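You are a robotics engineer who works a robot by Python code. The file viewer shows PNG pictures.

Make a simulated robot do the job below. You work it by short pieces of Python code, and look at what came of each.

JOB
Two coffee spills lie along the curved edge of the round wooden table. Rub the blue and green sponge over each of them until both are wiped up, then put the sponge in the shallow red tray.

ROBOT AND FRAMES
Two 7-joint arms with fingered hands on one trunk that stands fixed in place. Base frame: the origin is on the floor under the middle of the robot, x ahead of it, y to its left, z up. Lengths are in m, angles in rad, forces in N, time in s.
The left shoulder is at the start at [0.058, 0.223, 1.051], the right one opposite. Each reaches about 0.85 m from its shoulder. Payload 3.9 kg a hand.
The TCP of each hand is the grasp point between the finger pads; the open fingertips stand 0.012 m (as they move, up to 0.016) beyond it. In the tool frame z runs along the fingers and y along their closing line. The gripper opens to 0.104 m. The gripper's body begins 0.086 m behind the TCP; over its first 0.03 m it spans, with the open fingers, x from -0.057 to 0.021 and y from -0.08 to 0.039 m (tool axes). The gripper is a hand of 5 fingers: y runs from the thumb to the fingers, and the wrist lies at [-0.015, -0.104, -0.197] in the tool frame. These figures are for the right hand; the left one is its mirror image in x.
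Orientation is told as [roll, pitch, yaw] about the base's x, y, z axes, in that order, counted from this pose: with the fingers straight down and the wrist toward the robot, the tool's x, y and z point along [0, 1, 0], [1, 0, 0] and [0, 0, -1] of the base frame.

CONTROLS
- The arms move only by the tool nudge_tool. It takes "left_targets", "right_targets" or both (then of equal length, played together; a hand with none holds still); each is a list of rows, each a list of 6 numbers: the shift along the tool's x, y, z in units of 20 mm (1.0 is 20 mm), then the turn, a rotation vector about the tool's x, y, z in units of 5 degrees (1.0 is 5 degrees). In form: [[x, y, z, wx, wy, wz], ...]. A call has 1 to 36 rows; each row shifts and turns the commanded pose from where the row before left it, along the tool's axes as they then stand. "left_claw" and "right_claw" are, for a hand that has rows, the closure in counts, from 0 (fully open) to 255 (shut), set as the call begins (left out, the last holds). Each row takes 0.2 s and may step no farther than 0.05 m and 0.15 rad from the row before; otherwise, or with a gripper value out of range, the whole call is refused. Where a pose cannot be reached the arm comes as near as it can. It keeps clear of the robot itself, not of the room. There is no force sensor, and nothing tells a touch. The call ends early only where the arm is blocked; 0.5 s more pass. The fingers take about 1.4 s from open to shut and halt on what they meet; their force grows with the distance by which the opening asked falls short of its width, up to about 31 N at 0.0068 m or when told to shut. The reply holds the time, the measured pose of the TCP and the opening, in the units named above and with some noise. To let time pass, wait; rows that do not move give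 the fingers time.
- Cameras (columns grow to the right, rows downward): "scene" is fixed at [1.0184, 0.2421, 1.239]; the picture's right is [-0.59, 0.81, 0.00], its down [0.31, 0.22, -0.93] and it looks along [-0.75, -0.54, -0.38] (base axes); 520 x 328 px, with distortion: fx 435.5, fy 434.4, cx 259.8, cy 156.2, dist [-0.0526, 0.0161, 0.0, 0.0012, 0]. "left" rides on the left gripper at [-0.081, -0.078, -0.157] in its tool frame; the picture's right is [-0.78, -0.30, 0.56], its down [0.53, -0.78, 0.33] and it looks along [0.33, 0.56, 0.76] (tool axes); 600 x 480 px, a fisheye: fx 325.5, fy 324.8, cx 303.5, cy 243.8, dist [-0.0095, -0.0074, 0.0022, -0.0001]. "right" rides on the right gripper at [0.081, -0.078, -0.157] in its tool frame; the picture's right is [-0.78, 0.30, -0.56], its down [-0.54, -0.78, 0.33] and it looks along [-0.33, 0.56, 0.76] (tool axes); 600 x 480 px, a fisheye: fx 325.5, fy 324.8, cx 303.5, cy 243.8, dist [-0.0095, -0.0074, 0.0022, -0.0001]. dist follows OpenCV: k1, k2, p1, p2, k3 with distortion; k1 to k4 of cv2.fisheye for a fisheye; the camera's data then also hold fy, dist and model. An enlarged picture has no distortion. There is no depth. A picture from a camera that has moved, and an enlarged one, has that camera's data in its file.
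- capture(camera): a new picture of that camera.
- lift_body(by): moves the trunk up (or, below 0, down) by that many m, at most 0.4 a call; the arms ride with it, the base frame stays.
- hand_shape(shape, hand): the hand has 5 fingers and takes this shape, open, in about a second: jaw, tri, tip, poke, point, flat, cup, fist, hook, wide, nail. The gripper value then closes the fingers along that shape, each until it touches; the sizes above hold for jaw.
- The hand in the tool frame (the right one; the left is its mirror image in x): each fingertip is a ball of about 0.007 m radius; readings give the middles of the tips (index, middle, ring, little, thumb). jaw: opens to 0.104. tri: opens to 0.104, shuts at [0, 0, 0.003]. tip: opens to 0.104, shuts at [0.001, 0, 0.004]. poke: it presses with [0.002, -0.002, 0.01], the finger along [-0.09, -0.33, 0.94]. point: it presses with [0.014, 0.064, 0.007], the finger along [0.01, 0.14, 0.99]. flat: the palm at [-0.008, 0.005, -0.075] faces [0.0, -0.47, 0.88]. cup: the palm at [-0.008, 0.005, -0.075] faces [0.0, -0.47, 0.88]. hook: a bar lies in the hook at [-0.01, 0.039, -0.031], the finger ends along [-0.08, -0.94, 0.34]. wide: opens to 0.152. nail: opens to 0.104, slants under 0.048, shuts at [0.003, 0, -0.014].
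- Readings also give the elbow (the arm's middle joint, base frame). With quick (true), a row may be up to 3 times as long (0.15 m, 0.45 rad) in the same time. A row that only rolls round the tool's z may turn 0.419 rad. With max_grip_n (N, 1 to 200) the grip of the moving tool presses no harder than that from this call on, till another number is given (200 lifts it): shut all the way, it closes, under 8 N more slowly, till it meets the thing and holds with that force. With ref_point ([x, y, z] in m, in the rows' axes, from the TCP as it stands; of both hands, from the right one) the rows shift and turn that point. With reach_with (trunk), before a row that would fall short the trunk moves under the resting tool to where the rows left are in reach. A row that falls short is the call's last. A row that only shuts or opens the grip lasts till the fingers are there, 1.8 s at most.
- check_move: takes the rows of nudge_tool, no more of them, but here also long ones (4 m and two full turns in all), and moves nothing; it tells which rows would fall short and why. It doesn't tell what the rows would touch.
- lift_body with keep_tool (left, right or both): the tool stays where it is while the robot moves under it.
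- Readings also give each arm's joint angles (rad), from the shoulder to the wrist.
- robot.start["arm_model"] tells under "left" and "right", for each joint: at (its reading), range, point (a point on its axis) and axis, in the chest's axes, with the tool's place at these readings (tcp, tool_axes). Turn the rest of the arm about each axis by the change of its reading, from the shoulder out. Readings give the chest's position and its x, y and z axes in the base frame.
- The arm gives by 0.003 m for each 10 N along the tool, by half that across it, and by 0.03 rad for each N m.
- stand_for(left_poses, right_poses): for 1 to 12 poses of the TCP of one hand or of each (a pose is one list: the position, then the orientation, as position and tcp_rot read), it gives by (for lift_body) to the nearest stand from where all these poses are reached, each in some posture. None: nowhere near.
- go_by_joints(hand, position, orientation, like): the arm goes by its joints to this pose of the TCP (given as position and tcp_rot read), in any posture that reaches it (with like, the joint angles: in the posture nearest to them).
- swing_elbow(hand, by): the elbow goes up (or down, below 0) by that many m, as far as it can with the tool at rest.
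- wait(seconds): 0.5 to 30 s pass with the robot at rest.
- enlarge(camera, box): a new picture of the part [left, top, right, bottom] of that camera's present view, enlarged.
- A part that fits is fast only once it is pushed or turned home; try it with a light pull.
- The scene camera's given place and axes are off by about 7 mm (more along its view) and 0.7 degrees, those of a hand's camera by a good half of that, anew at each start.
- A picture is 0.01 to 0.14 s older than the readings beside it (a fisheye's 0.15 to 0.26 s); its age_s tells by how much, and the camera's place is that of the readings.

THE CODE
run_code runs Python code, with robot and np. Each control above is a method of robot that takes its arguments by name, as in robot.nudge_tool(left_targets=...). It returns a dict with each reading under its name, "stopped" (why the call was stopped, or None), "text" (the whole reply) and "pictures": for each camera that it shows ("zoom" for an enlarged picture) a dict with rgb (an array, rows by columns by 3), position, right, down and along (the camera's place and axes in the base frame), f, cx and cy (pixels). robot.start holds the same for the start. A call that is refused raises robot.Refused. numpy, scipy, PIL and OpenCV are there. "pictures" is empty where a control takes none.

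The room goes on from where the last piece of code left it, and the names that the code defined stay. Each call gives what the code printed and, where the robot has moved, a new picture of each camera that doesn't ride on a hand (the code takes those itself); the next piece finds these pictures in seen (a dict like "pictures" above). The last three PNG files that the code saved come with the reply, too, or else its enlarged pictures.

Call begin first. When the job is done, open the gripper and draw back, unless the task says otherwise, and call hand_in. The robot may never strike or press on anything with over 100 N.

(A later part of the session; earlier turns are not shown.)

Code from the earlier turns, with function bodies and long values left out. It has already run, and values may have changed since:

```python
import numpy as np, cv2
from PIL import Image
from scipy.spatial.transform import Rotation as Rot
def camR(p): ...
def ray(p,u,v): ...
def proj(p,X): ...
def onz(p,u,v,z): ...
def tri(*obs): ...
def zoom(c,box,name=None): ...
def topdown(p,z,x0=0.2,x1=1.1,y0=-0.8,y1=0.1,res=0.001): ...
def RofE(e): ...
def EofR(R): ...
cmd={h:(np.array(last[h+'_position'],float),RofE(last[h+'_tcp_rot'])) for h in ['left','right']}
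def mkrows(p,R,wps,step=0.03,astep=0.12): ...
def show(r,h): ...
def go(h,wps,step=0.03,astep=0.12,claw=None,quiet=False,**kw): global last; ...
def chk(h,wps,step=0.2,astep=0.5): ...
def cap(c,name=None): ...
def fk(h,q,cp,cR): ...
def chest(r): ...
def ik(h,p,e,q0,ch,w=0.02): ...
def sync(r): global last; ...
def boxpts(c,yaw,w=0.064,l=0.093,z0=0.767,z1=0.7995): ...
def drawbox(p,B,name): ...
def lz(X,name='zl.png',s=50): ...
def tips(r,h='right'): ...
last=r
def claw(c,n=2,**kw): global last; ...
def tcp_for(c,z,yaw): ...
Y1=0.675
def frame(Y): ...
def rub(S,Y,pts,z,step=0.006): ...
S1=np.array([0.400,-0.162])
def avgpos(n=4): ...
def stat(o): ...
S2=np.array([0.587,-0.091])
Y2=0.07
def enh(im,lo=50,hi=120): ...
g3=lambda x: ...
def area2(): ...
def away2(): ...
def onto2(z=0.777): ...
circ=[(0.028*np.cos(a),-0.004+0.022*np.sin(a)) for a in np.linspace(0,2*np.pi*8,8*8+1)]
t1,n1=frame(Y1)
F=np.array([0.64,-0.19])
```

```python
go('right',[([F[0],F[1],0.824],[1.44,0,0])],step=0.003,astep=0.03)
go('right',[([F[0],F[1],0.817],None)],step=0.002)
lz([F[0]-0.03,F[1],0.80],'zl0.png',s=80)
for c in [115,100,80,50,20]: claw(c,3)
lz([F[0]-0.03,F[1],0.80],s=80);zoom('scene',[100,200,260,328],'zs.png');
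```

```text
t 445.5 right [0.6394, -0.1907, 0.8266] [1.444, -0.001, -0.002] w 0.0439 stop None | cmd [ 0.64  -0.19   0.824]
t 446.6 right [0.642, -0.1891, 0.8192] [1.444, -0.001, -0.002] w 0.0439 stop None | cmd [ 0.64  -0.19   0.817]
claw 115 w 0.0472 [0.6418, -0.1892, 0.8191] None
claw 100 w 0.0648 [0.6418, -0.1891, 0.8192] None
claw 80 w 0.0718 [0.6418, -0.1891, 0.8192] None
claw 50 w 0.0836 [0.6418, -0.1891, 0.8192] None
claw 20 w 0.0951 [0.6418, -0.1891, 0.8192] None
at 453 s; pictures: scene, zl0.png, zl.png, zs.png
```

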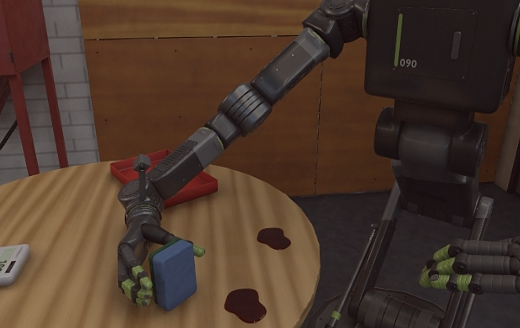

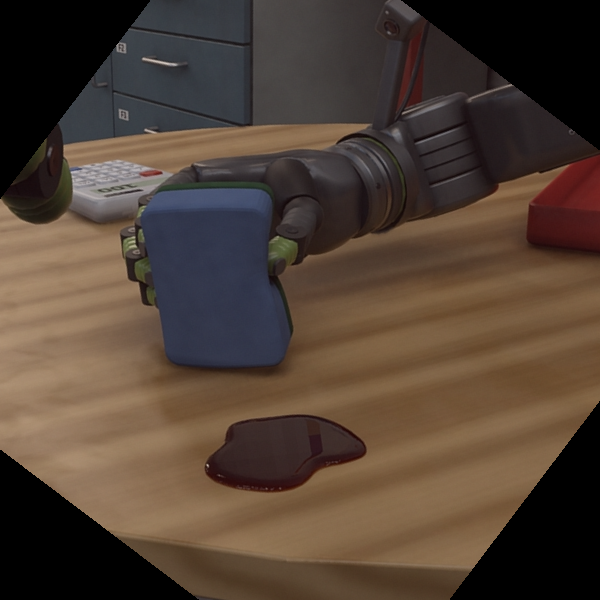

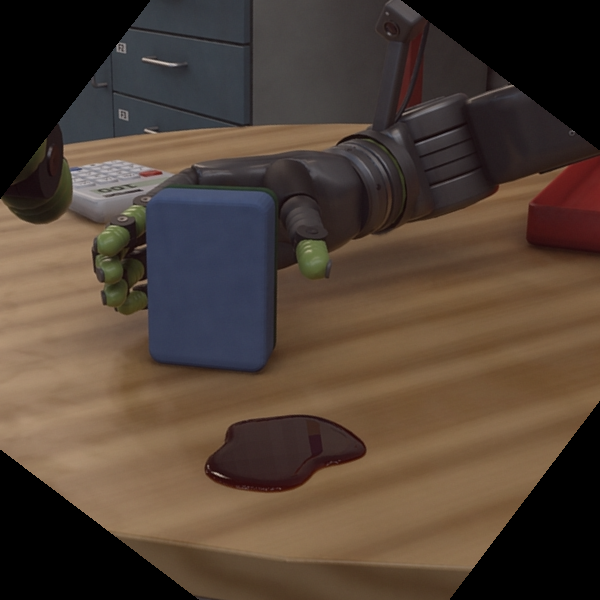

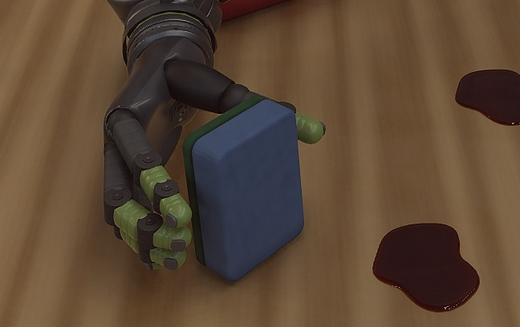

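```python
go('right',[([F[0]+0.002,F[1]-0.005,0.84],None)],step=0.008,claw=10)
go('right',[([F[0]+0.002,F[1]-0.01,0.925],None)],step=0.015)
go('right',[([F[0],F[1],0.91],[-0.3,0,0])],step=0.02,astep=0.12)
Zr4=cap('right','right.png')
Zl4=lz([F[0],F[1],0.83],s=70);Zs4=zoom('scene',[100,200,260,328],'zs.png')
```

```text
t 453.8 right [0.6428, -0.1941, 0.8417] [1.444, 0.001, -0.002] w 0.0944 stop None | cmd [ 0.642 -0.195  0.84 ]
t 455.4 right [0.6424, -0.2013, 0.9281] [1.444, 0.001, -0.002] w 0.0944 stop None | cmd [ 0.642 -0.2    0.925]
t 459.0 right [0.6406, -0.1896, 0.9128] [-0.3, -0.004, 0.001] w 0.0944 stop None | cmd [ 0.64 -0.19  0.91]
at 459 s; pictures: scene, right.png, zl.png, zs.png
```

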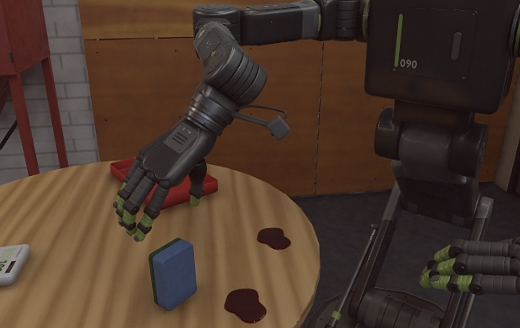

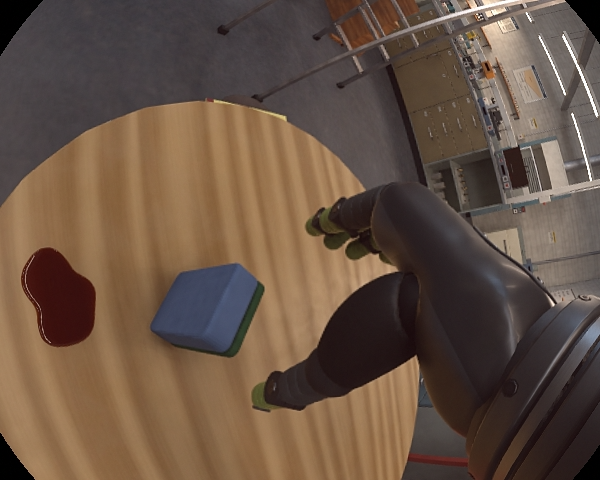

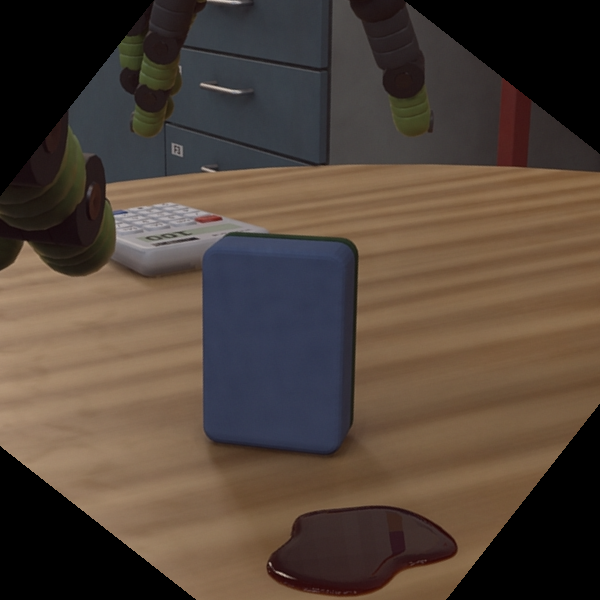

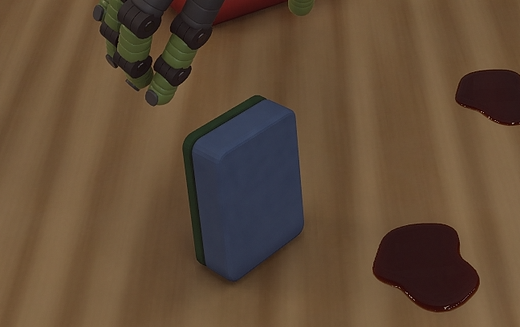

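```python
pts=np.array([onz(Zr4,u,v,0.855) for u,v in [(240,263),(266,286),(232,358),(202,338)]]);print(pts.round(4))
ct=pts.mean(0);d=(pts[0]-pts[3])+(pts[1]-pts[2]);ys=np.arctan2(d[1],d[0]);print(ct,ys)
pb=np.array([onz(Zr4,u,v,0.765) for u,v in [(182,272),(150,328)]]);print(pb)
ys=float(np.clip(ys,-0.15,0.15))
g=np.array([ct[0]+0.002,ct[1]+0.004,0.838])
go('right',[([g[0],g[1]+0.008,0.88],[-0.3,0,ys])],step=0.015,claw=25)
go('right',[(g,None)],step=0.008)
cap('right','right.png');lz([F[0],F[1],0.83],s=70);zoom('scene',[100,200,260,328],'zs.png');
```

```text
[[ 0.6696 -0.1755  0.855 ]
 [ 0.669  -0.2057  0.855 ]
 [ 0.6058 -0.202   0.855 ]
 [ 0.607  -0.1734  0.855 ]]
[ 0.63782248 -0.18916676  0.855     ] -0.04588676068765095
[[ 0.6717023  -0.17494296  0.765     ]
 [ 0.60932217 -0.17279651  0.765     ]]
t 459.9 right [0.6411, -0.176, 0.8826] [-0.3, 0.003, -0.045] w 0.0946 stop None | cmd [ 0.6398 -0.1772  0.88  ]
t 461.6 right [0.6403, -0.1849, 0.841] [-0.3, 0.0, -0.041] w 0.0946 stop None | cmd [ 0.6398 -0.1852  0.838 ]
at 462 s; pictures: scene, right.png, zl.png, zs.png
```

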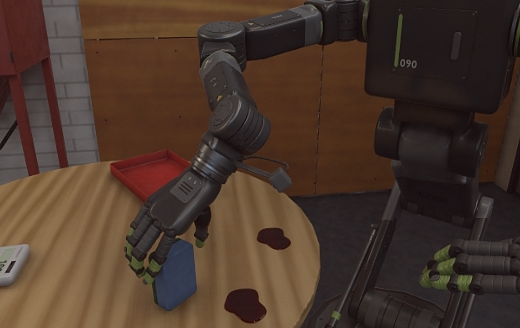

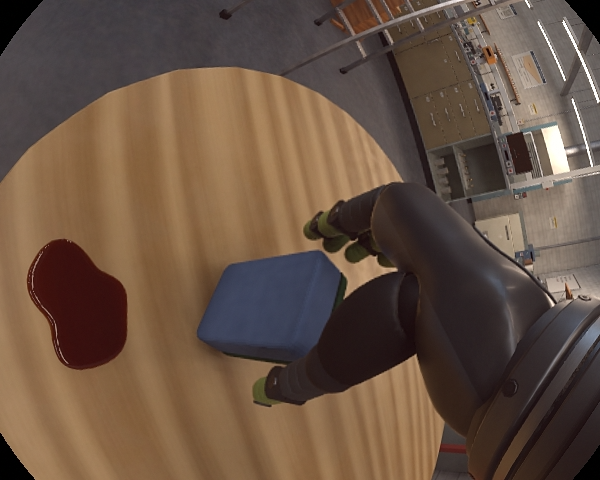

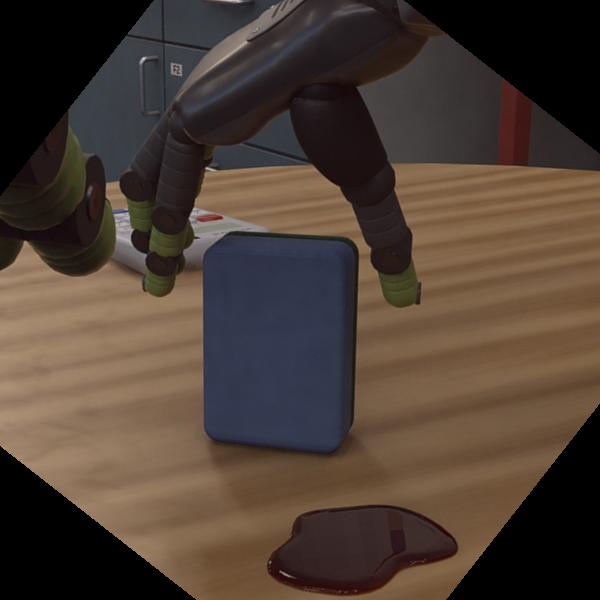

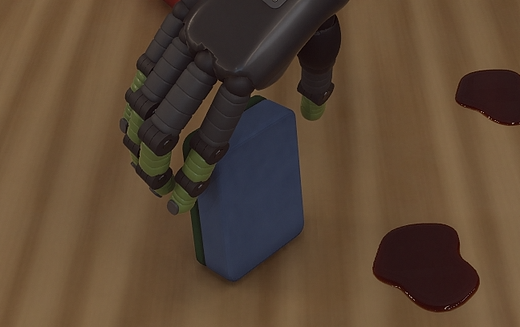

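```python
g[2]=0.835;go('right',[(g,None)],step=0.003)
for c in [70,95,112,128]: claw(c,3)
print(last['right_fingertips'])
zoom('scene',[100,200,260,328],'zs0.png')
piv=np.array([g[0],-0.204,0.761]);Rz=Rot.from_euler('z',ys)
wps=[]
for ph in np.linspace(0,np.radians(67),14)[1:]:
    Rr_=Rz*Rot.from_euler('x',ph)*Rz.inv()
    wps.append((piv+Rr_.apply(g-piv)+[0,0,0.001],[-0.3+ph,0,ys]))
go('right',wps,step=0.01,astep=0.1)
lz([F[0],F[1]-0.05,0.80],s=70);zoom('scene',[80,200,240,328],'zs.png');
```

```text
t 462.2 right [0.6417, -0.1852, 0.8365] [-0.3, -0.001, -0.044] w 0.0946 stop None | cmd [ 0.6398 -0.1852  0.835 ]
claw 70 w 0.0735 [0.6415, -0.1849, 0.8366] None
claw 95 w 0.0639 [0.6415, -0.185, 0.8366] None
claw 112 w 0.0389 [0.6415, -0.1849, 0.8366] None
claw 128 w 0.0438 [0.6415, -0.185, 0.8364] None
[[0.0058, 0.0294, 0.0037], [-0.0114, 0.0317, 0.0029], [-0.0278, 0.0293, -0.0005], [-0.0415, 0.03, -0.0119], [0.0015, -0.0242, 0.0022]]
t 470.4 right [0.6368, -0.2648, 0.8105] [0.871, -0.002, -0.046] w 0.0432 stop None | cmd [ 0.6362 -0.2647  0.8082]
at 470 s; pictures: scene, zs0.png, zl.png, zs.png
```

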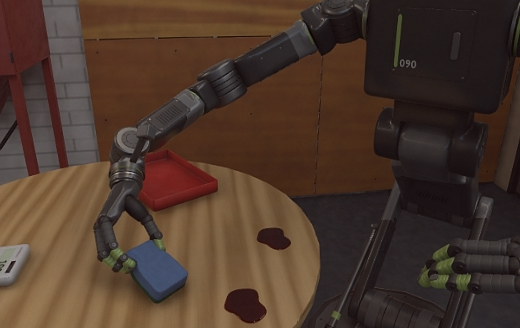

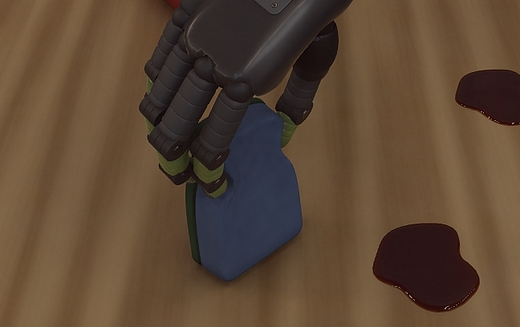

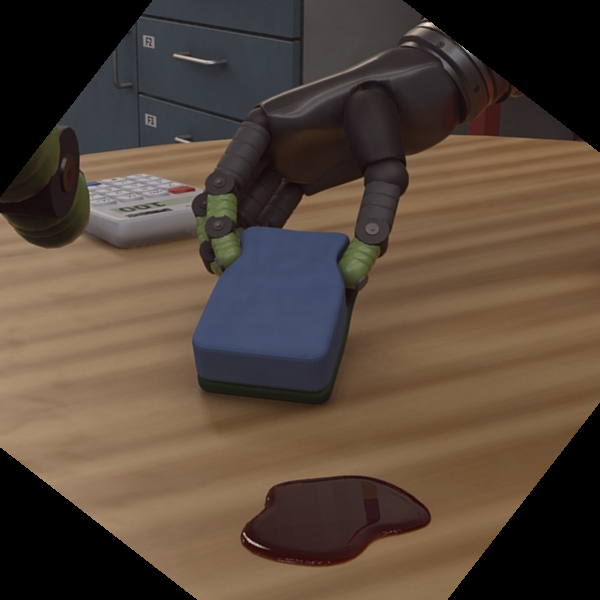

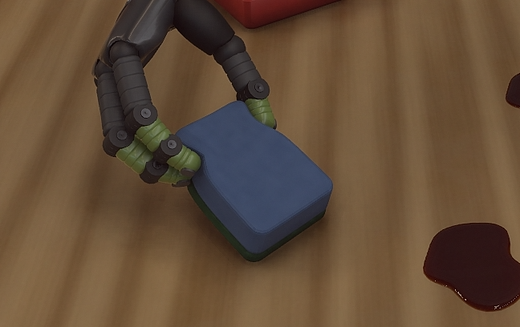

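```python
p=cmd['right'][0].copy()
go('right',[([p[0],p[1]-0.002,0.800],[0.8,0,ys])],step=0.003,astep=0.03)
for c in [110,90,60,30]: claw(c,3)
go('right',[([p[0],p[1],0.84],None)],step=0.012)
go('right',[([p[0],-0.245,0.845],[0,0,ys])],step=0.012)
Zr4=zoom('right',[160,220,340,400],'zr.png');lz([F[0],F[1]-0.05,0.80],s=70);zoom('scene',[80,200,240,328],'zs.png');
```

```text
t 471.4 right [0.6371, -0.2659, 0.8018] [0.805, 0.002, -0.047] w 0.0432 stop None | cmd [ 0.6362 -0.2667  0.8   ]
claw 110 w 0.0601 [0.6367, -0.2661, 0.8022] None
claw 90 w 0.0659 [0.6367, -0.266, 0.8022] None
claw 60 w 0.0789 [0.6367, -0.2661, 0.8022] None
claw 30 w 0.0909 [0.6367, -0.2661, 0.8022] None
t 477.7 right [0.6379, -0.2655, 0.8397] [0.805, 0.003, -0.045] w 0.0909 stop None | cmd [ 0.6362 -0.2647  0.84  ]
t 479.5 right [0.6375, -0.244, 0.8471] [0.001, -0.003, -0.049] w 0.0909 stop None | cmd [ 0.6362 -0.245   0.845 ]
at 480 s; pictures: scene, zr.png, zl.png, zs.png
```

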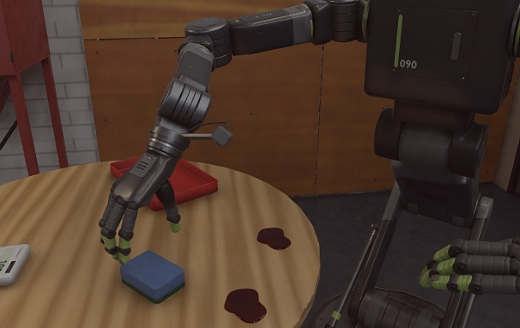

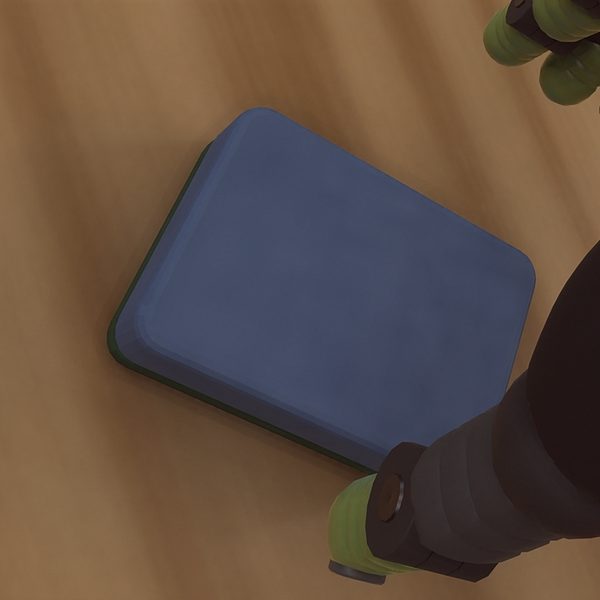

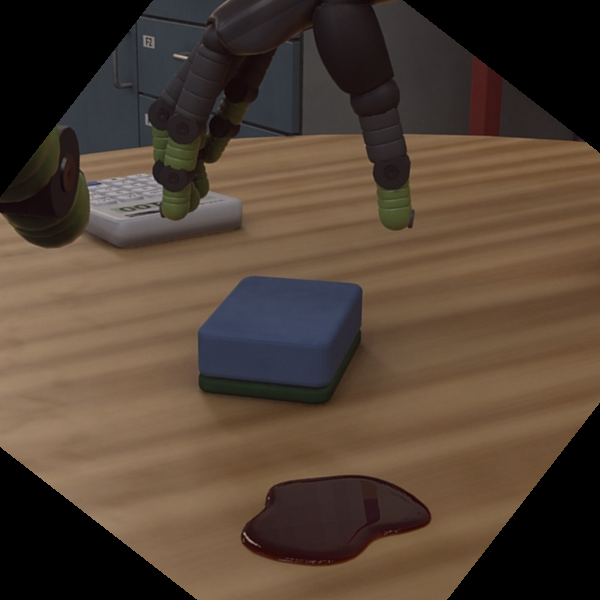

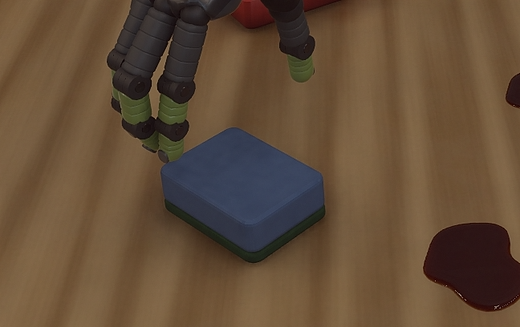

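```python
def grip_flat(Z,A,D,Bc,zg=0.782):
    A_,D_,B_=[onz(Z,*q,0.795) for q in (A,D,Bc)]
    yg=(np.arctan2(*(A_-D_)[1::-1])+np.arctan2(*(A_-B_)[1::-1])-np.pi/2)/2
    c=(D_[:2]+B_[:2])/2+np.array([0.002,0]);print(c,yg,np.linalg.norm(A_-D_),np.linalg.norm(A_-B_))
    tt,nn=frame(yg);q=c+0.007*nn
    go('right',[([q[0],q[1],0.81],[0,0,yg])],step=0.015)
    go('right',[([q[0],q[1],zg],None)],step=0.006)
    for k in [90,112,135]: claw(k,3)
    go('right',[([q[0],q[1],0.80],None)],step=0.006)
    go('right',[([q[0],q[1],0.825],None)],step=0.012)
    return c
grip_flat(Zr4,(255,98),(127,338),(540,262))
lz(cmd['right'][0],'zl0.png',s=60)
onto2(0.777)
rub(S2,Y2,[(0.045,0),(-0.045,0)]*3,0.776,step=0.012)
rub(S2,Y2,circ[:33]+[(-0.07,0)],0.776,step=0.02)
lz([S2[0],S2[1],0.79],s=70)
away2();zb,s=area2();print(s);Image.fromarray(zb['rgb']).save('zs.png')
```

```text
[ 0.63794369 -0.24627306] -0.02731193451174918 0.06344005020792383 0.09249368173390113
t 480.5 right [0.6388, -0.2378, 0.8118] [0.0, 0.002, -0.03] w 0.0909 stop None | cmd [ 0.6381 -0.2393  0.81  ]
t 481.9 right [0.6383, -0.2371, 0.7834] [0.001, 0.002, -0.03] w 0.0909 stop None | cmd [ 0.6381 -0.2393  0.782 ]
claw 90 w 0.0691 [0.6384, -0.2375, 0.7839] None
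claw 112 w 0.0414 [0.6389, -0.2375, 0.7844] None
claw 135 w 0.0412 [0.6394, -0.2374, 0.784] None
t 487.9 right [0.6397, -0.2381, 0.8022] [0.001, 0.002, -0.03] w 0.0442 stop None | cmd [ 0.6381 -0.2393  0.8   ]
t 489.1 right [0.6392, -0.2386, 0.8271] [0.001, 0.002, -0.03] w 0.0442 stop None | cmd [ 0.6381 -0.2393  0.825 ]
t 493.4 right [0.5906, -0.0833, 0.7816] [-0.001, 0.002, 0.071] w 0.0441 stop None | cmd [ 0.5895 -0.0838  0.777 ]
t 503.0 right [0.5469, -0.0867, 0.7799] [-0.002, -0.001, 0.069] w 0.0441 stop None | cmd [ 0.5446 -0.087   0.776 ]
t 515.2 right [0.5229, -0.0879, 0.7785] [-0.001, -0.004, 0.068] w 0.0444 stop None | cmd [ 0.5197 -0.0887  0.776 ]
([144, 104, 236, 197, 32542], array([44.3, 21.1, 21. ]))
at 519 s; pictures: scene, zl0.png, zl.png, zs.png
```

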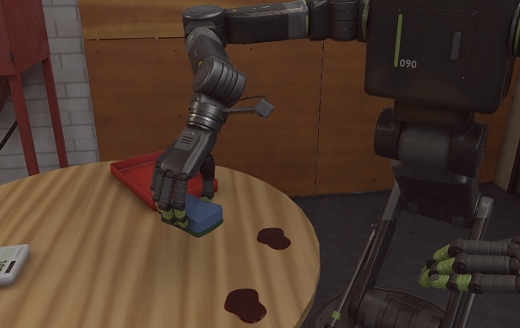

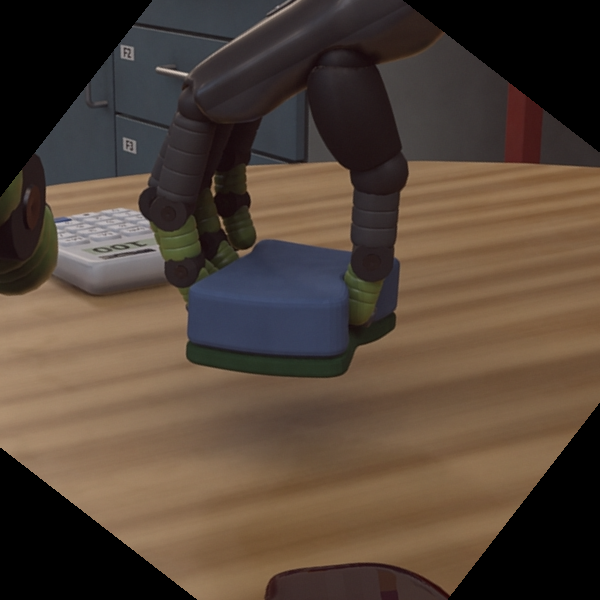

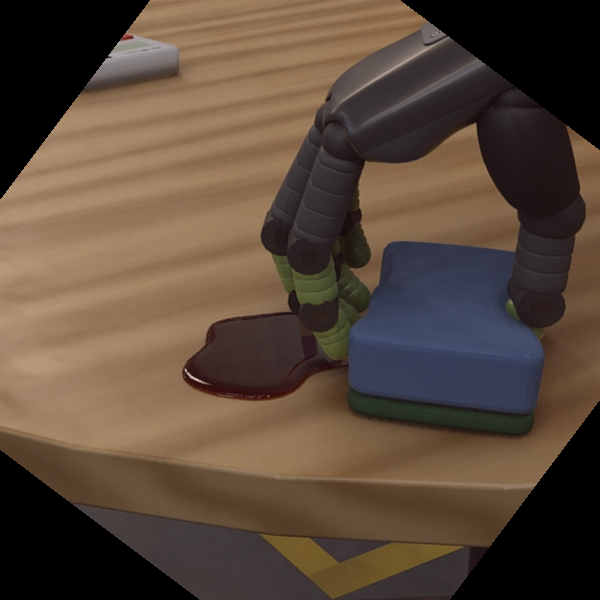

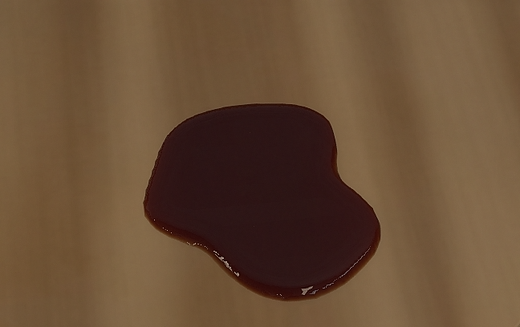

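```python
res=[]
for rd in range(3):
    onto2(0.777)
    rub(S2,Y2,[(0.04,0),(-0.04,0)]*25,0.777,step=0.027)
    w=last['right_width']
    away2();zb,s=area2();print(rd,w,s)
    if s[0][4]<31000 or w<0.035: break
lz(cmd['right'][0],s=60);Image.fromarray(zb['rgb']).save('zs.png')
```

```text
t 522.9 right [0.5918, -0.083, 0.7815] [0.003, -0.001, 0.069] w 0.045 stop None | cmd [ 0.5895 -0.0838  0.777 ]
t 554.9 right [0.5546, -0.0849, 0.7802] [0.002, -0.006, 0.07] w 0.0447 stop None | cmd [ 0.5496 -0.0866  0.777 ]
0 0.0447 ([144, 104, 236, 197, 32552], array([44.1, 21.1, 21. ]))
t 562.3 right [0.5916, -0.0822, 0.7812] [0.002, -0.002, 0.069] w 0.0448 stop None | cmd [ 0.5895 -0.0838  0.777 ]
t 594.4 right [0.5541, -0.0864, 0.7812] [0.001, -0.008, 0.071] w 0.0446 stop None | cmd [ 0.5496 -0.0866  0.777 ]
1 0.0446 ([144, 104, 236, 197, 32545], array([44.3, 21.1, 20.9]))
t 601.0 right [0.5905, -0.083, 0.7822] [0.0, -0.002, 0.07] w 0.0448 stop None | cmd [ 0.5895 -0.0838  0.777 ]
t 633.3 right [0.5531, -0.0849, 0.7829] [-0.001, -0.007, 0.068] w 0.0447 stop None | cmd [ 0.5496 -0.0866  0.777 ]
2 0.0447 ([144, 104, 236, 197, 32548], array([44.3, 21. , 20.9]))
at 636 s; pictures: scene, zl.png, zs.png
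```

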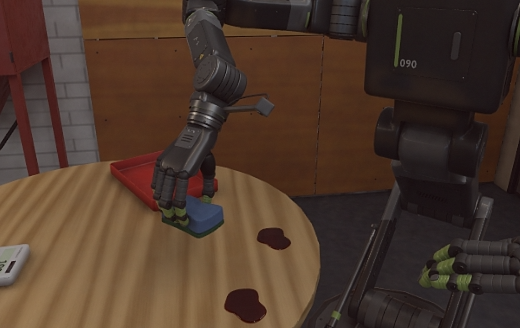

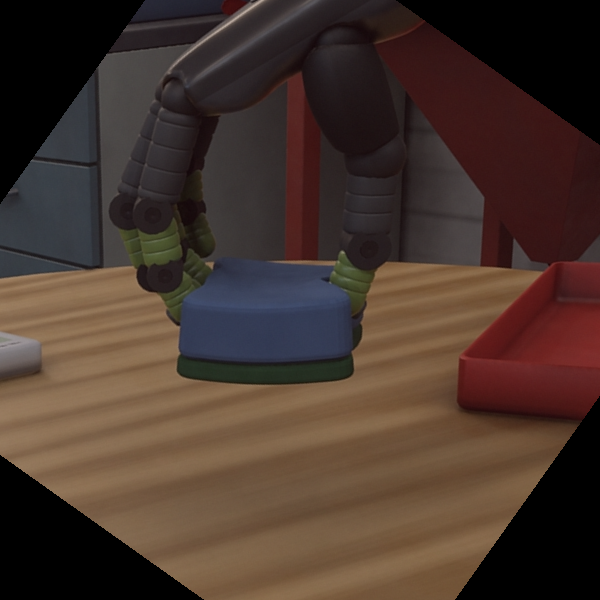

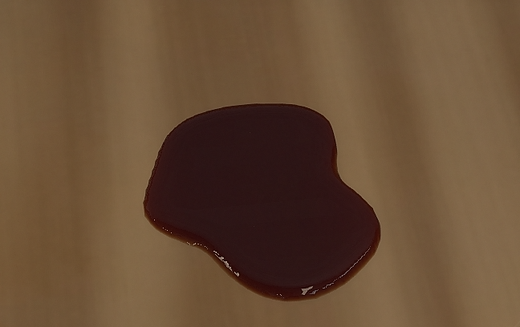

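```python
F=np.array([0.64,-0.19])
go('right',[([F[0],F[1],0.89],[0,0,0]),([F[0],F[1],0.89],[1.36,0,0])],step=0.02,astep=0.1)
go('right',[([F[0],F[1],0.86],None)],step=0.015)
go('right',[([F[0],F[1],0.83],None)],step=0.006)
go('right',[([F[0],F[1],0.825],[1.44,0,0])],step=0.003,astep=0.03)
print(last['right_elbow'],last['right_fingertips'])
L2=cap('left');lz([F[0]-0.03,F[1],0.80],s=80);zoom('scene',[100,200,260,328],'zs.png');
```

```text
t 640.3 right [0.6404, -0.1892, 0.8941] [1.362, 0.001, -0.003] w 0.0448 stop None | cmd [ 0.64 -0.19  0.89]
t 641.2 right [0.641, -0.1864, 0.8647] [1.36, 0.001, -0.003] w 0.0448 stop None | cmd [ 0.64 -0.19  0.86]
t 642.7 right [0.6407, -0.188, 0.8346] [1.36, 0.001, -0.001] w 0.0448 stop None | cmd [ 0.64 -0.19  0.83]
t 643.8 right [0.6405, -0.1886, 0.829] [1.444, -0.002, -0.003] w 0.0448 stop None | cmd [ 0.64  -0.19   0.825]
[0.2606, -0.3482, 0.956] [[0.0062, 0.0283, 0.0046], [-0.011, 0.0277, 0.0037], [-0.0268, 0.0241, 0.0014], [-0.0424, 0.0238, -0.0121], [0.0007, -0.0337, 0.0027]]
at 644 s; pictures: scene, zl.png, zs.png
```

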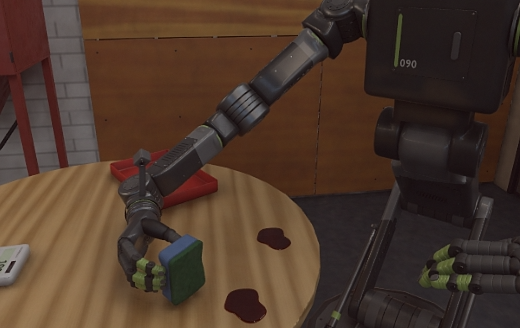

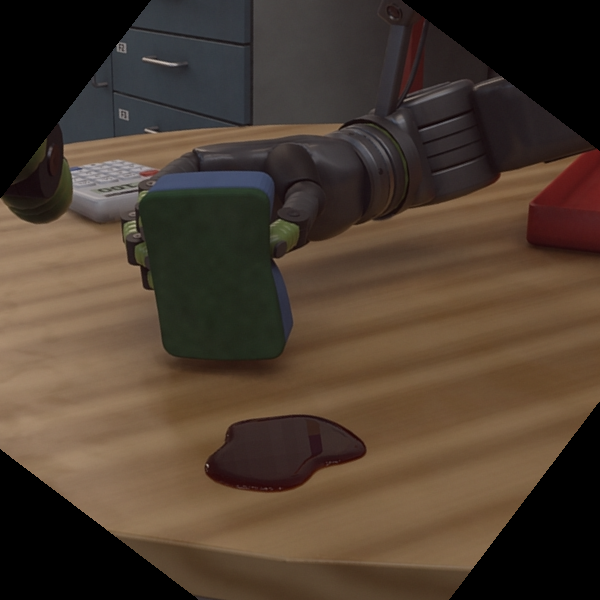

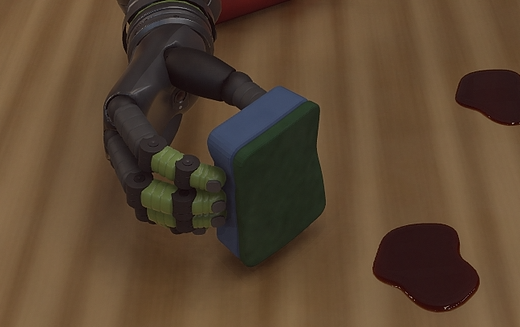

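```python
cmd['right']=(cmd['right'][0]+np.array([0.0005,0.0015,0.004]),cmd['right'][1])
go('right',[([F[0],F[1],0.8195],None)],step=0.002)
for c in [115,100,80,50,20]: claw(c,3)
zoom('scene',[100,200,260,328],'zs0.png')
go('right',[([F[0]+0.002,F[1]-0.005,0.842],None)],step=0.008,claw=10)
go('right',[([F[0]+0.002,F[1]-0.01,0.928],None)],step=0.015)
go('right',[([F[0],F[1],0.912],[-0.3,0,0])],step=0.02,astep=0.12)
Zr4=cap('right','right.png');Zs4=zoom('scene',[100,200,260,328],'zs.png')
```

```text
t 645.3 right [0.641, -0.1901, 0.8193] [1.444, -0.002, -0.003] w 0.0448 stop None | cmd [ 0.64   -0.19    0.8195]
claw 115 w 0.0467 [0.641, -0.1904, 0.8193] None
claw 100 w 0.0635 [0.6409, -0.1903, 0.8193] None
claw 80 w 0.0699 [0.641, -0.1903, 0.8193] None
claw 50 w 0.0831 [0.641, -0.1903, 0.8192] None
claw 20 w 0.0965 [0.641, -0.1903, 0.8192] None
t 652.5 right [0.6421, -0.1943, 0.8414] [1.443, 0.001, -0.003] w 0.0982 stop None | cmd [ 0.642 -0.195  0.842]
t 654.2 right [0.6425, -0.2, 0.928] [1.443, 0.001, -0.003] w 0.0982 stop None | cmd [ 0.642 -0.2    0.928]
t 657.7 right [0.6417, -0.1902, 0.9116] [-0.3, 0.005, -0.001] w 0.0982 stop None | cmd [ 0.64  -0.19   0.912]
at 658 s; pictures: scene, zs0.png, right.png, zs.png
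```

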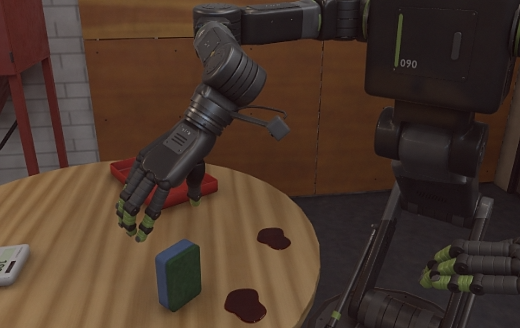

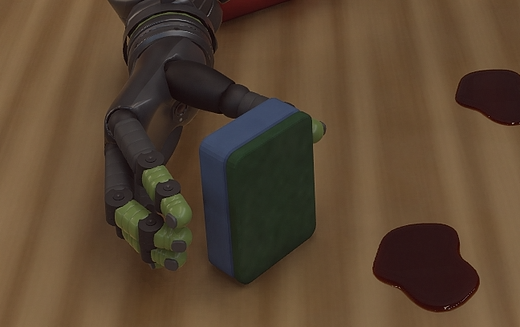

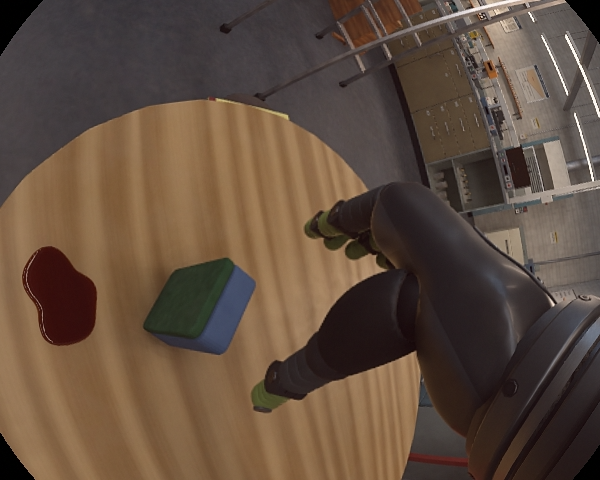

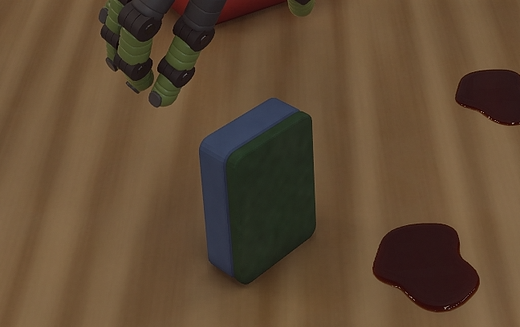

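```python
pts=np.array([onz(Zr4,u,v,0.855) for u,v in [(229,257),(257,282),(223,355),(192,337)]]);print(pts.round(4))
ct=pts.mean(0);d=(pts[0]-pts[3])+(pts[1]-pts[2]);ys=float(np.clip(np.arctan2(d[1],d[0]),-0.15,0.15));print(ct,ys)
g=np.array([ct[0]+0.002,ct[1]+0.004,0.8365])
go('right',[([g[0],g[1]+0.008,0.88],[-0.3,0,ys])],step=0.015,claw=25)
go('right',[(g,None)],step=0.008)
for c in [70,95,112,128]: claw(c,3)
zoom('scene',[100,200,260,328],'zs0.png')
piv=np.array([g[0],ct[1]-0.015,0.7625]);Rz=Rot.from_euler('z',ys)
wps=[]
for ph in np.linspace(0,np.radians(67),14)[1:]:
    Rr_=Rz*Rot.from_euler('x',ph)*Rz.inv()
    wps.append((piv+Rr_.apply(g-piv)+[0,0,0.001],[-0.3+ph,0,ys]))
go('right',wps,step=0.01,astep=0.1)
p=cmd['right'][0].copy()
go('right',[([p[0],p[1]-0.002,0.802],[0.8,0,ys])],step=0.003,astep=0.03)
zoom('scene',[80,200,240,328],'zs.png')
for c in [110,90,60,30]: claw(c,3)
go('right',[([p[0],p[1],0.842],None)],step=0.012)
go('right',[([p[0],ct[1]-0.056,0.847],[0,0,ys])],step=0.012)
Zr4=zoom('right',[160,220,340,400],'zr.png')
```

```text
[[ 0.6663 -0.1654  0.855 ]
 [ 0.6656 -0.1965  0.855 ]
 [ 0.6038 -0.1946  0.855 ]
 [ 0.6033 -0.1669  0.855 ]]
[ 0.63474363 -0.18083779  0.855     ] -0.002388313210177763
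t 658.8 right [0.638, -0.1688, 0.8795] [-0.298, 0.007, 0.0] w 0.0935 stop None | cmd [ 0.6367 -0.1688  0.88  ]
t 660.3 right [0.6375, -0.1753, 0.837] [-0.297, 0.003, 0.0] w 0.0939 stop None | cmd [ 0.6367 -0.1768  0.8365]
claw 70 w 0.0746 [0.6377, -0.1754, 0.8368] None
claw 95 w 0.0654 [0.6377, -0.1753, 0.8368] None
claw 112 w 0.0452 [0.6377, -0.1753, 0.8368] None
claw 128 w 0.0412 [0.6376, -0.1753, 0.8366] None
t 669.5 right [0.6365, -0.2548, 0.8092] [0.871, -0.004, 0.002] w 0.0427 stop None | cmd [ 0.6366 -0.2565  0.8099]
t 670.6 right [0.6367, -0.258, 0.8028] [0.802, 0.0, 0.001] w 0.0427 stop None | cmd [ 0.6366 -0.2585  0.802 ]
claw 110 w 0.0619 [0.6362, -0.2582, 0.8023] None
claw 90 w 0.0687 [0.6363, -0.2581, 0.8024] None
claw 60 w 0.0802 [0.6363, -0.2582, 0.8024] None
claw 30 w 0.0923 [0.6363, -0.2582, 0.8024] None
t 676.5 right [0.6381, -0.2545, 0.8415] [0.802, 0.0, 0.003] w 0.0923 stop None | cmd [ 0.6366 -0.2565  0.842 ]
t 678.3 right [0.6373, -0.2369, 0.8476] [0.002, 0.0, -0.007] w 0.0923 stop None | cmd [ 0.6366 -0.2368  0.847 ]
at 678 s; pictures: scene, zs0.png, zs.png, zr.png
```

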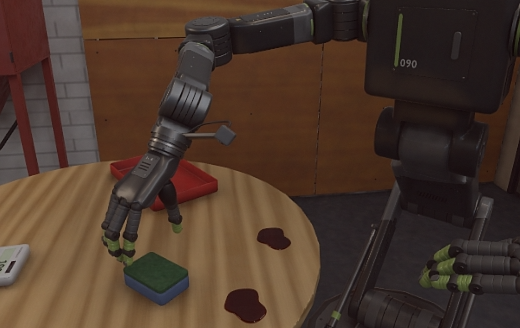

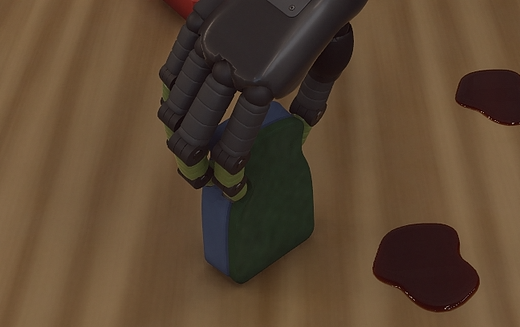

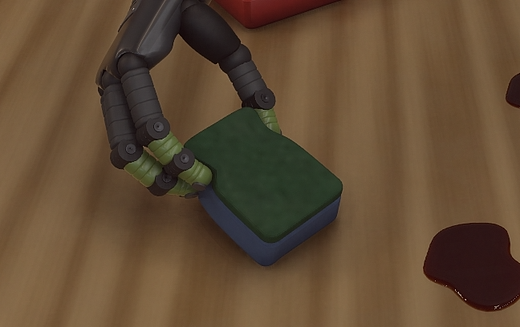

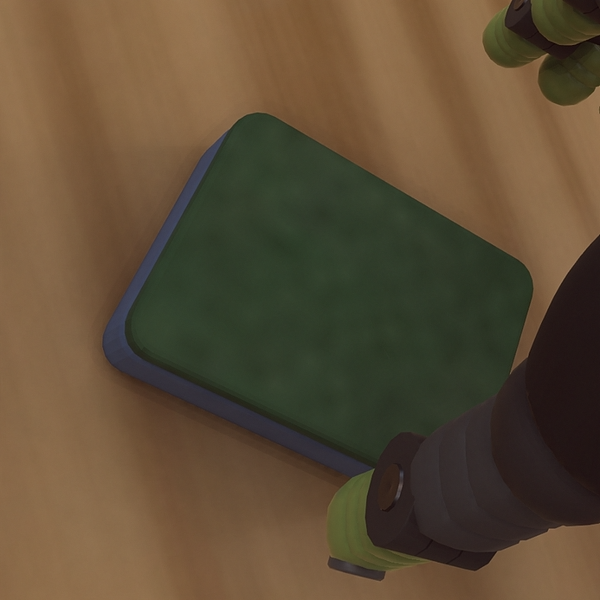

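```python
grip_flat(Zr4,(250,102),(120,340),(540,270),zg=0.785)
onto2(0.785)
rub(S2,Y2,[(0.04,0),(-0.04,0),(0.0,0)],0.7845,step=0.0015)
lz([S2[0],S2[1],0.79],'zl0.png',s=70)
away2();zb,s=area2();print('light',s)
onto2(0.776)
for k in range(3):
    rub(S2,Y2,[(0.045,0.01),(-0.045,0.01),(0.045,-0.01),(-0.045,-0.01)]*3,0.7745,step=0.015)
    if last['right_width']<0.033: break
lz([S2[0],S2[1],0.79],s=70)
away2();zb,s=area2();print('firm',s);Image.fromarray(zb['rgb']).save('zs.png')
```

```text
[ 0.63640559 -0.23918889] 0.006701112378319385 0.06294710022212763 0.09427962813701267
t 679.3 right [0.6364, -0.2333, 0.8103] [0.002, 0.003, 0.003] w 0.0923 stop None | cmd [ 0.6364 -0.2322  0.81  ]
t 680.6 right [0.6376, -0.2326, 0.7857] [0.004, 0.003, 0.003] w 0.0923 stop None | cmd [ 0.6364 -0.2322  0.785 ]
claw 90 w 0.0657 [0.6376, -0.233, 0.7859] None
claw 112 w 0.0453 [0.6378, -0.2328, 0.7862] None
claw 135 w 0.0512 [0.6376, -0.2329, 0.7858] None
t 686.1 right [0.6353, -0.2321, 0.8004] [0.004, 0.003, 0.003] w 0.0399 stop None | cmd [ 0.6364 -0.2322  0.8   ]
t 687.1 right [0.6357, -0.2319, 0.8231] [0.004, 0.003, 0.003] w 0.0407 stop None | cmd [ 0.6364 -0.2322  0.825 ]
t 690.8 right [0.5903, -0.0844, 0.7854] [0.0, 0.005, 0.067] w 0.0412 stop None | cmd [ 0.5895 -0.0838  0.785 ]
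t 713.3 right [0.5914, -0.0826, 0.786] [0.001, 0.005, 0.067] w 0.0419 stop None | cmd [ 0.5895 -0.0838  0.7845]
light ([144, 104, 236, 197, 32547], array([44.2, 21.1, 20.9]))
t 720.0 right [0.5908, -0.082, 0.7806] [0.001, 0.002, 0.071] w 0.0419 stop None | cmd [ 0.5895 -0.0838  0.776 ]
t 736.4 right [0.5489, -0.0943, 0.7796] [0.0, -0.005, 0.071] w 0.042 stop None | cmd [ 0.5453 -0.0969  0.7745]
t 753.2 right [0.5489, -0.0968, 0.7802] [0.0, -0.004, 0.07] w 0.042 stop None | cmd [ 0.5453 -0.0969  0.7745]
t 770.1 right [0.553, -0.0968, 0.7783] [0.0, -0.007, 0.071] w 0.0422 stop None | cmd [ 0.5453 -0.0969  0.7745]
firm ([144, 104, 236, 197, 32547], array([44.2, 21. , 20.9]))
at 773 s; pictures: scene, zl0.png, zl.png, zs.png
```

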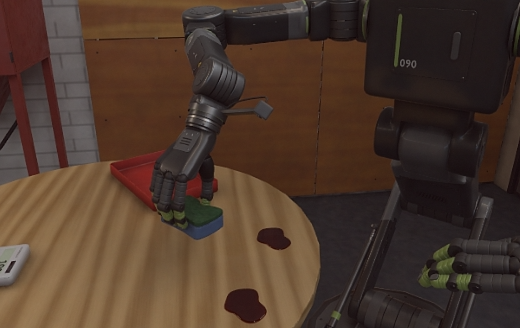

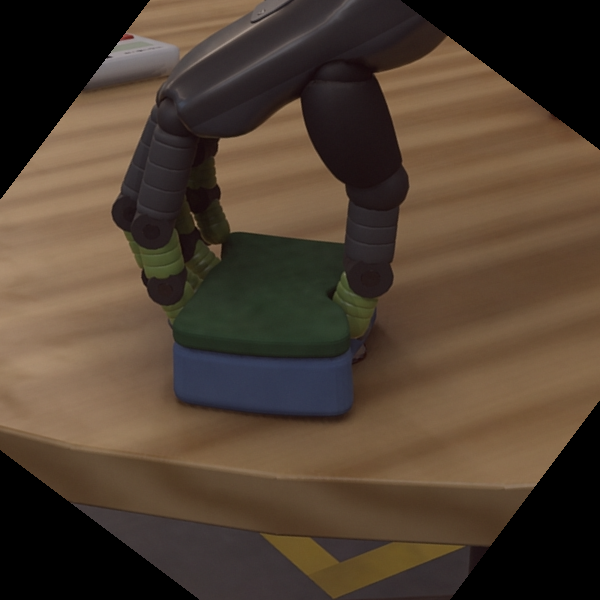

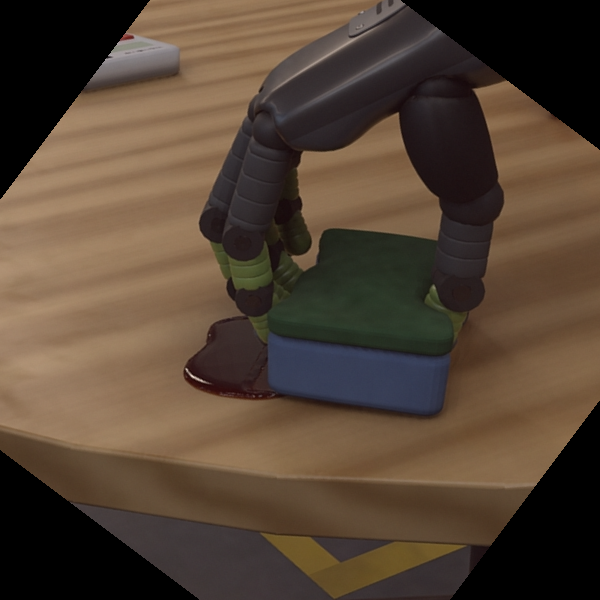

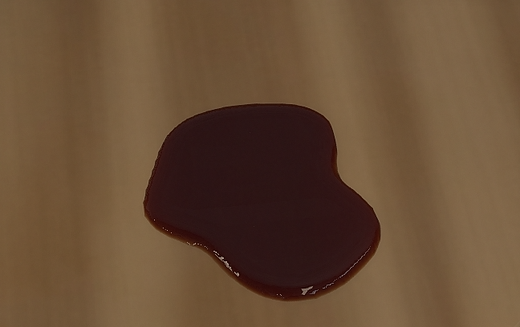

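```python
go('right',[(tcp_for(S1,0.82,Y1),[0,0,Y1])],step=0.025,astep=0.1)
rub(S1,Y1,[(0,0)],0.79,step=0.01)
rub(S1,Y1,[(0,0)],0.776,step=0.004)
rub(S1,Y1,[(0.05,0.012),(-0.05,0.012),(0.05,-0.012),(-0.05,-0.012)]*3,0.7745,step=0.015)
rub(S1,Y1,[(-0.05,-0.012)],0.82,step=0.01)
go('right',[([0.53,-0.25,0.92],[0,0,0.2])],step=0.02,astep=0.1)
Rr=cap('right','right.png')
rows_=[]
for S in [S1,S2]:
    uv=proj(Rr,[S[0],S[1],0.765])[0]
    z=zoom('right',[max(0,int(uv[0]-75)),int(uv[1]-75),int(uv[0]+75),int(uv[1]+75)])
    gch=cv2.GaussianBlur(z['rgb'][...,0].astype(np.float32),(0,0),1.5);m=np.median(gch[270:330,270:330])
    rows_.append(np.hstack([z['rgb'],g3(np.clip((gch-m)*8+128,0,255).astype(np.uint8))]))
Image.fromarray(np.vstack([r_[:,:1200] for r_ in rows_]) if rows_[0].shape[1]==rows_[1].shape[1] else rows_[0]).save('zr.png')
Zs5=zoom('scene',[95,135,235,225],'zs.png')
```

```text
t 774.7 right [0.4025, -0.1524, 0.8209] [0.008, -0.002, 0.679] w 0.0415 stop None | cmd [ 0.398  -0.1547  0.82  ]
t 775.7 right [0.4033, -0.1541, 0.7902] [-0.001, 0.001, 0.677] w 0.0415 stop None | cmd [ 0.398  -0.1547  0.79  ]
t 776.8 right [0.4047, -0.1533, 0.7792] [-0.002, -0.002, 0.68] w 0.0418 stop None | cmd [ 0.398  -0.1547  0.776 ]
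t 794.3 right [0.373, -0.1932, 0.7785] [-0.001, -0.006, 0.678] w 0.0417 stop None | cmd [ 0.3664 -0.1953  0.7745]
t 795.6 right [0.3712, -0.1952, 0.8214] [0.0, -0.001, 0.68] w 0.0416 stop None | cmd [ 0.3664 -0.1953  0.82  ]
t 798.1 right [0.5347, -0.2484, 0.9216] [-0.001, 0.004, 0.197] w 0.0416 stop None | cmd [ 0.53 -0.25  0.92]
at 798 s; pictures: scene, right.png, zr.png, zs.png
```

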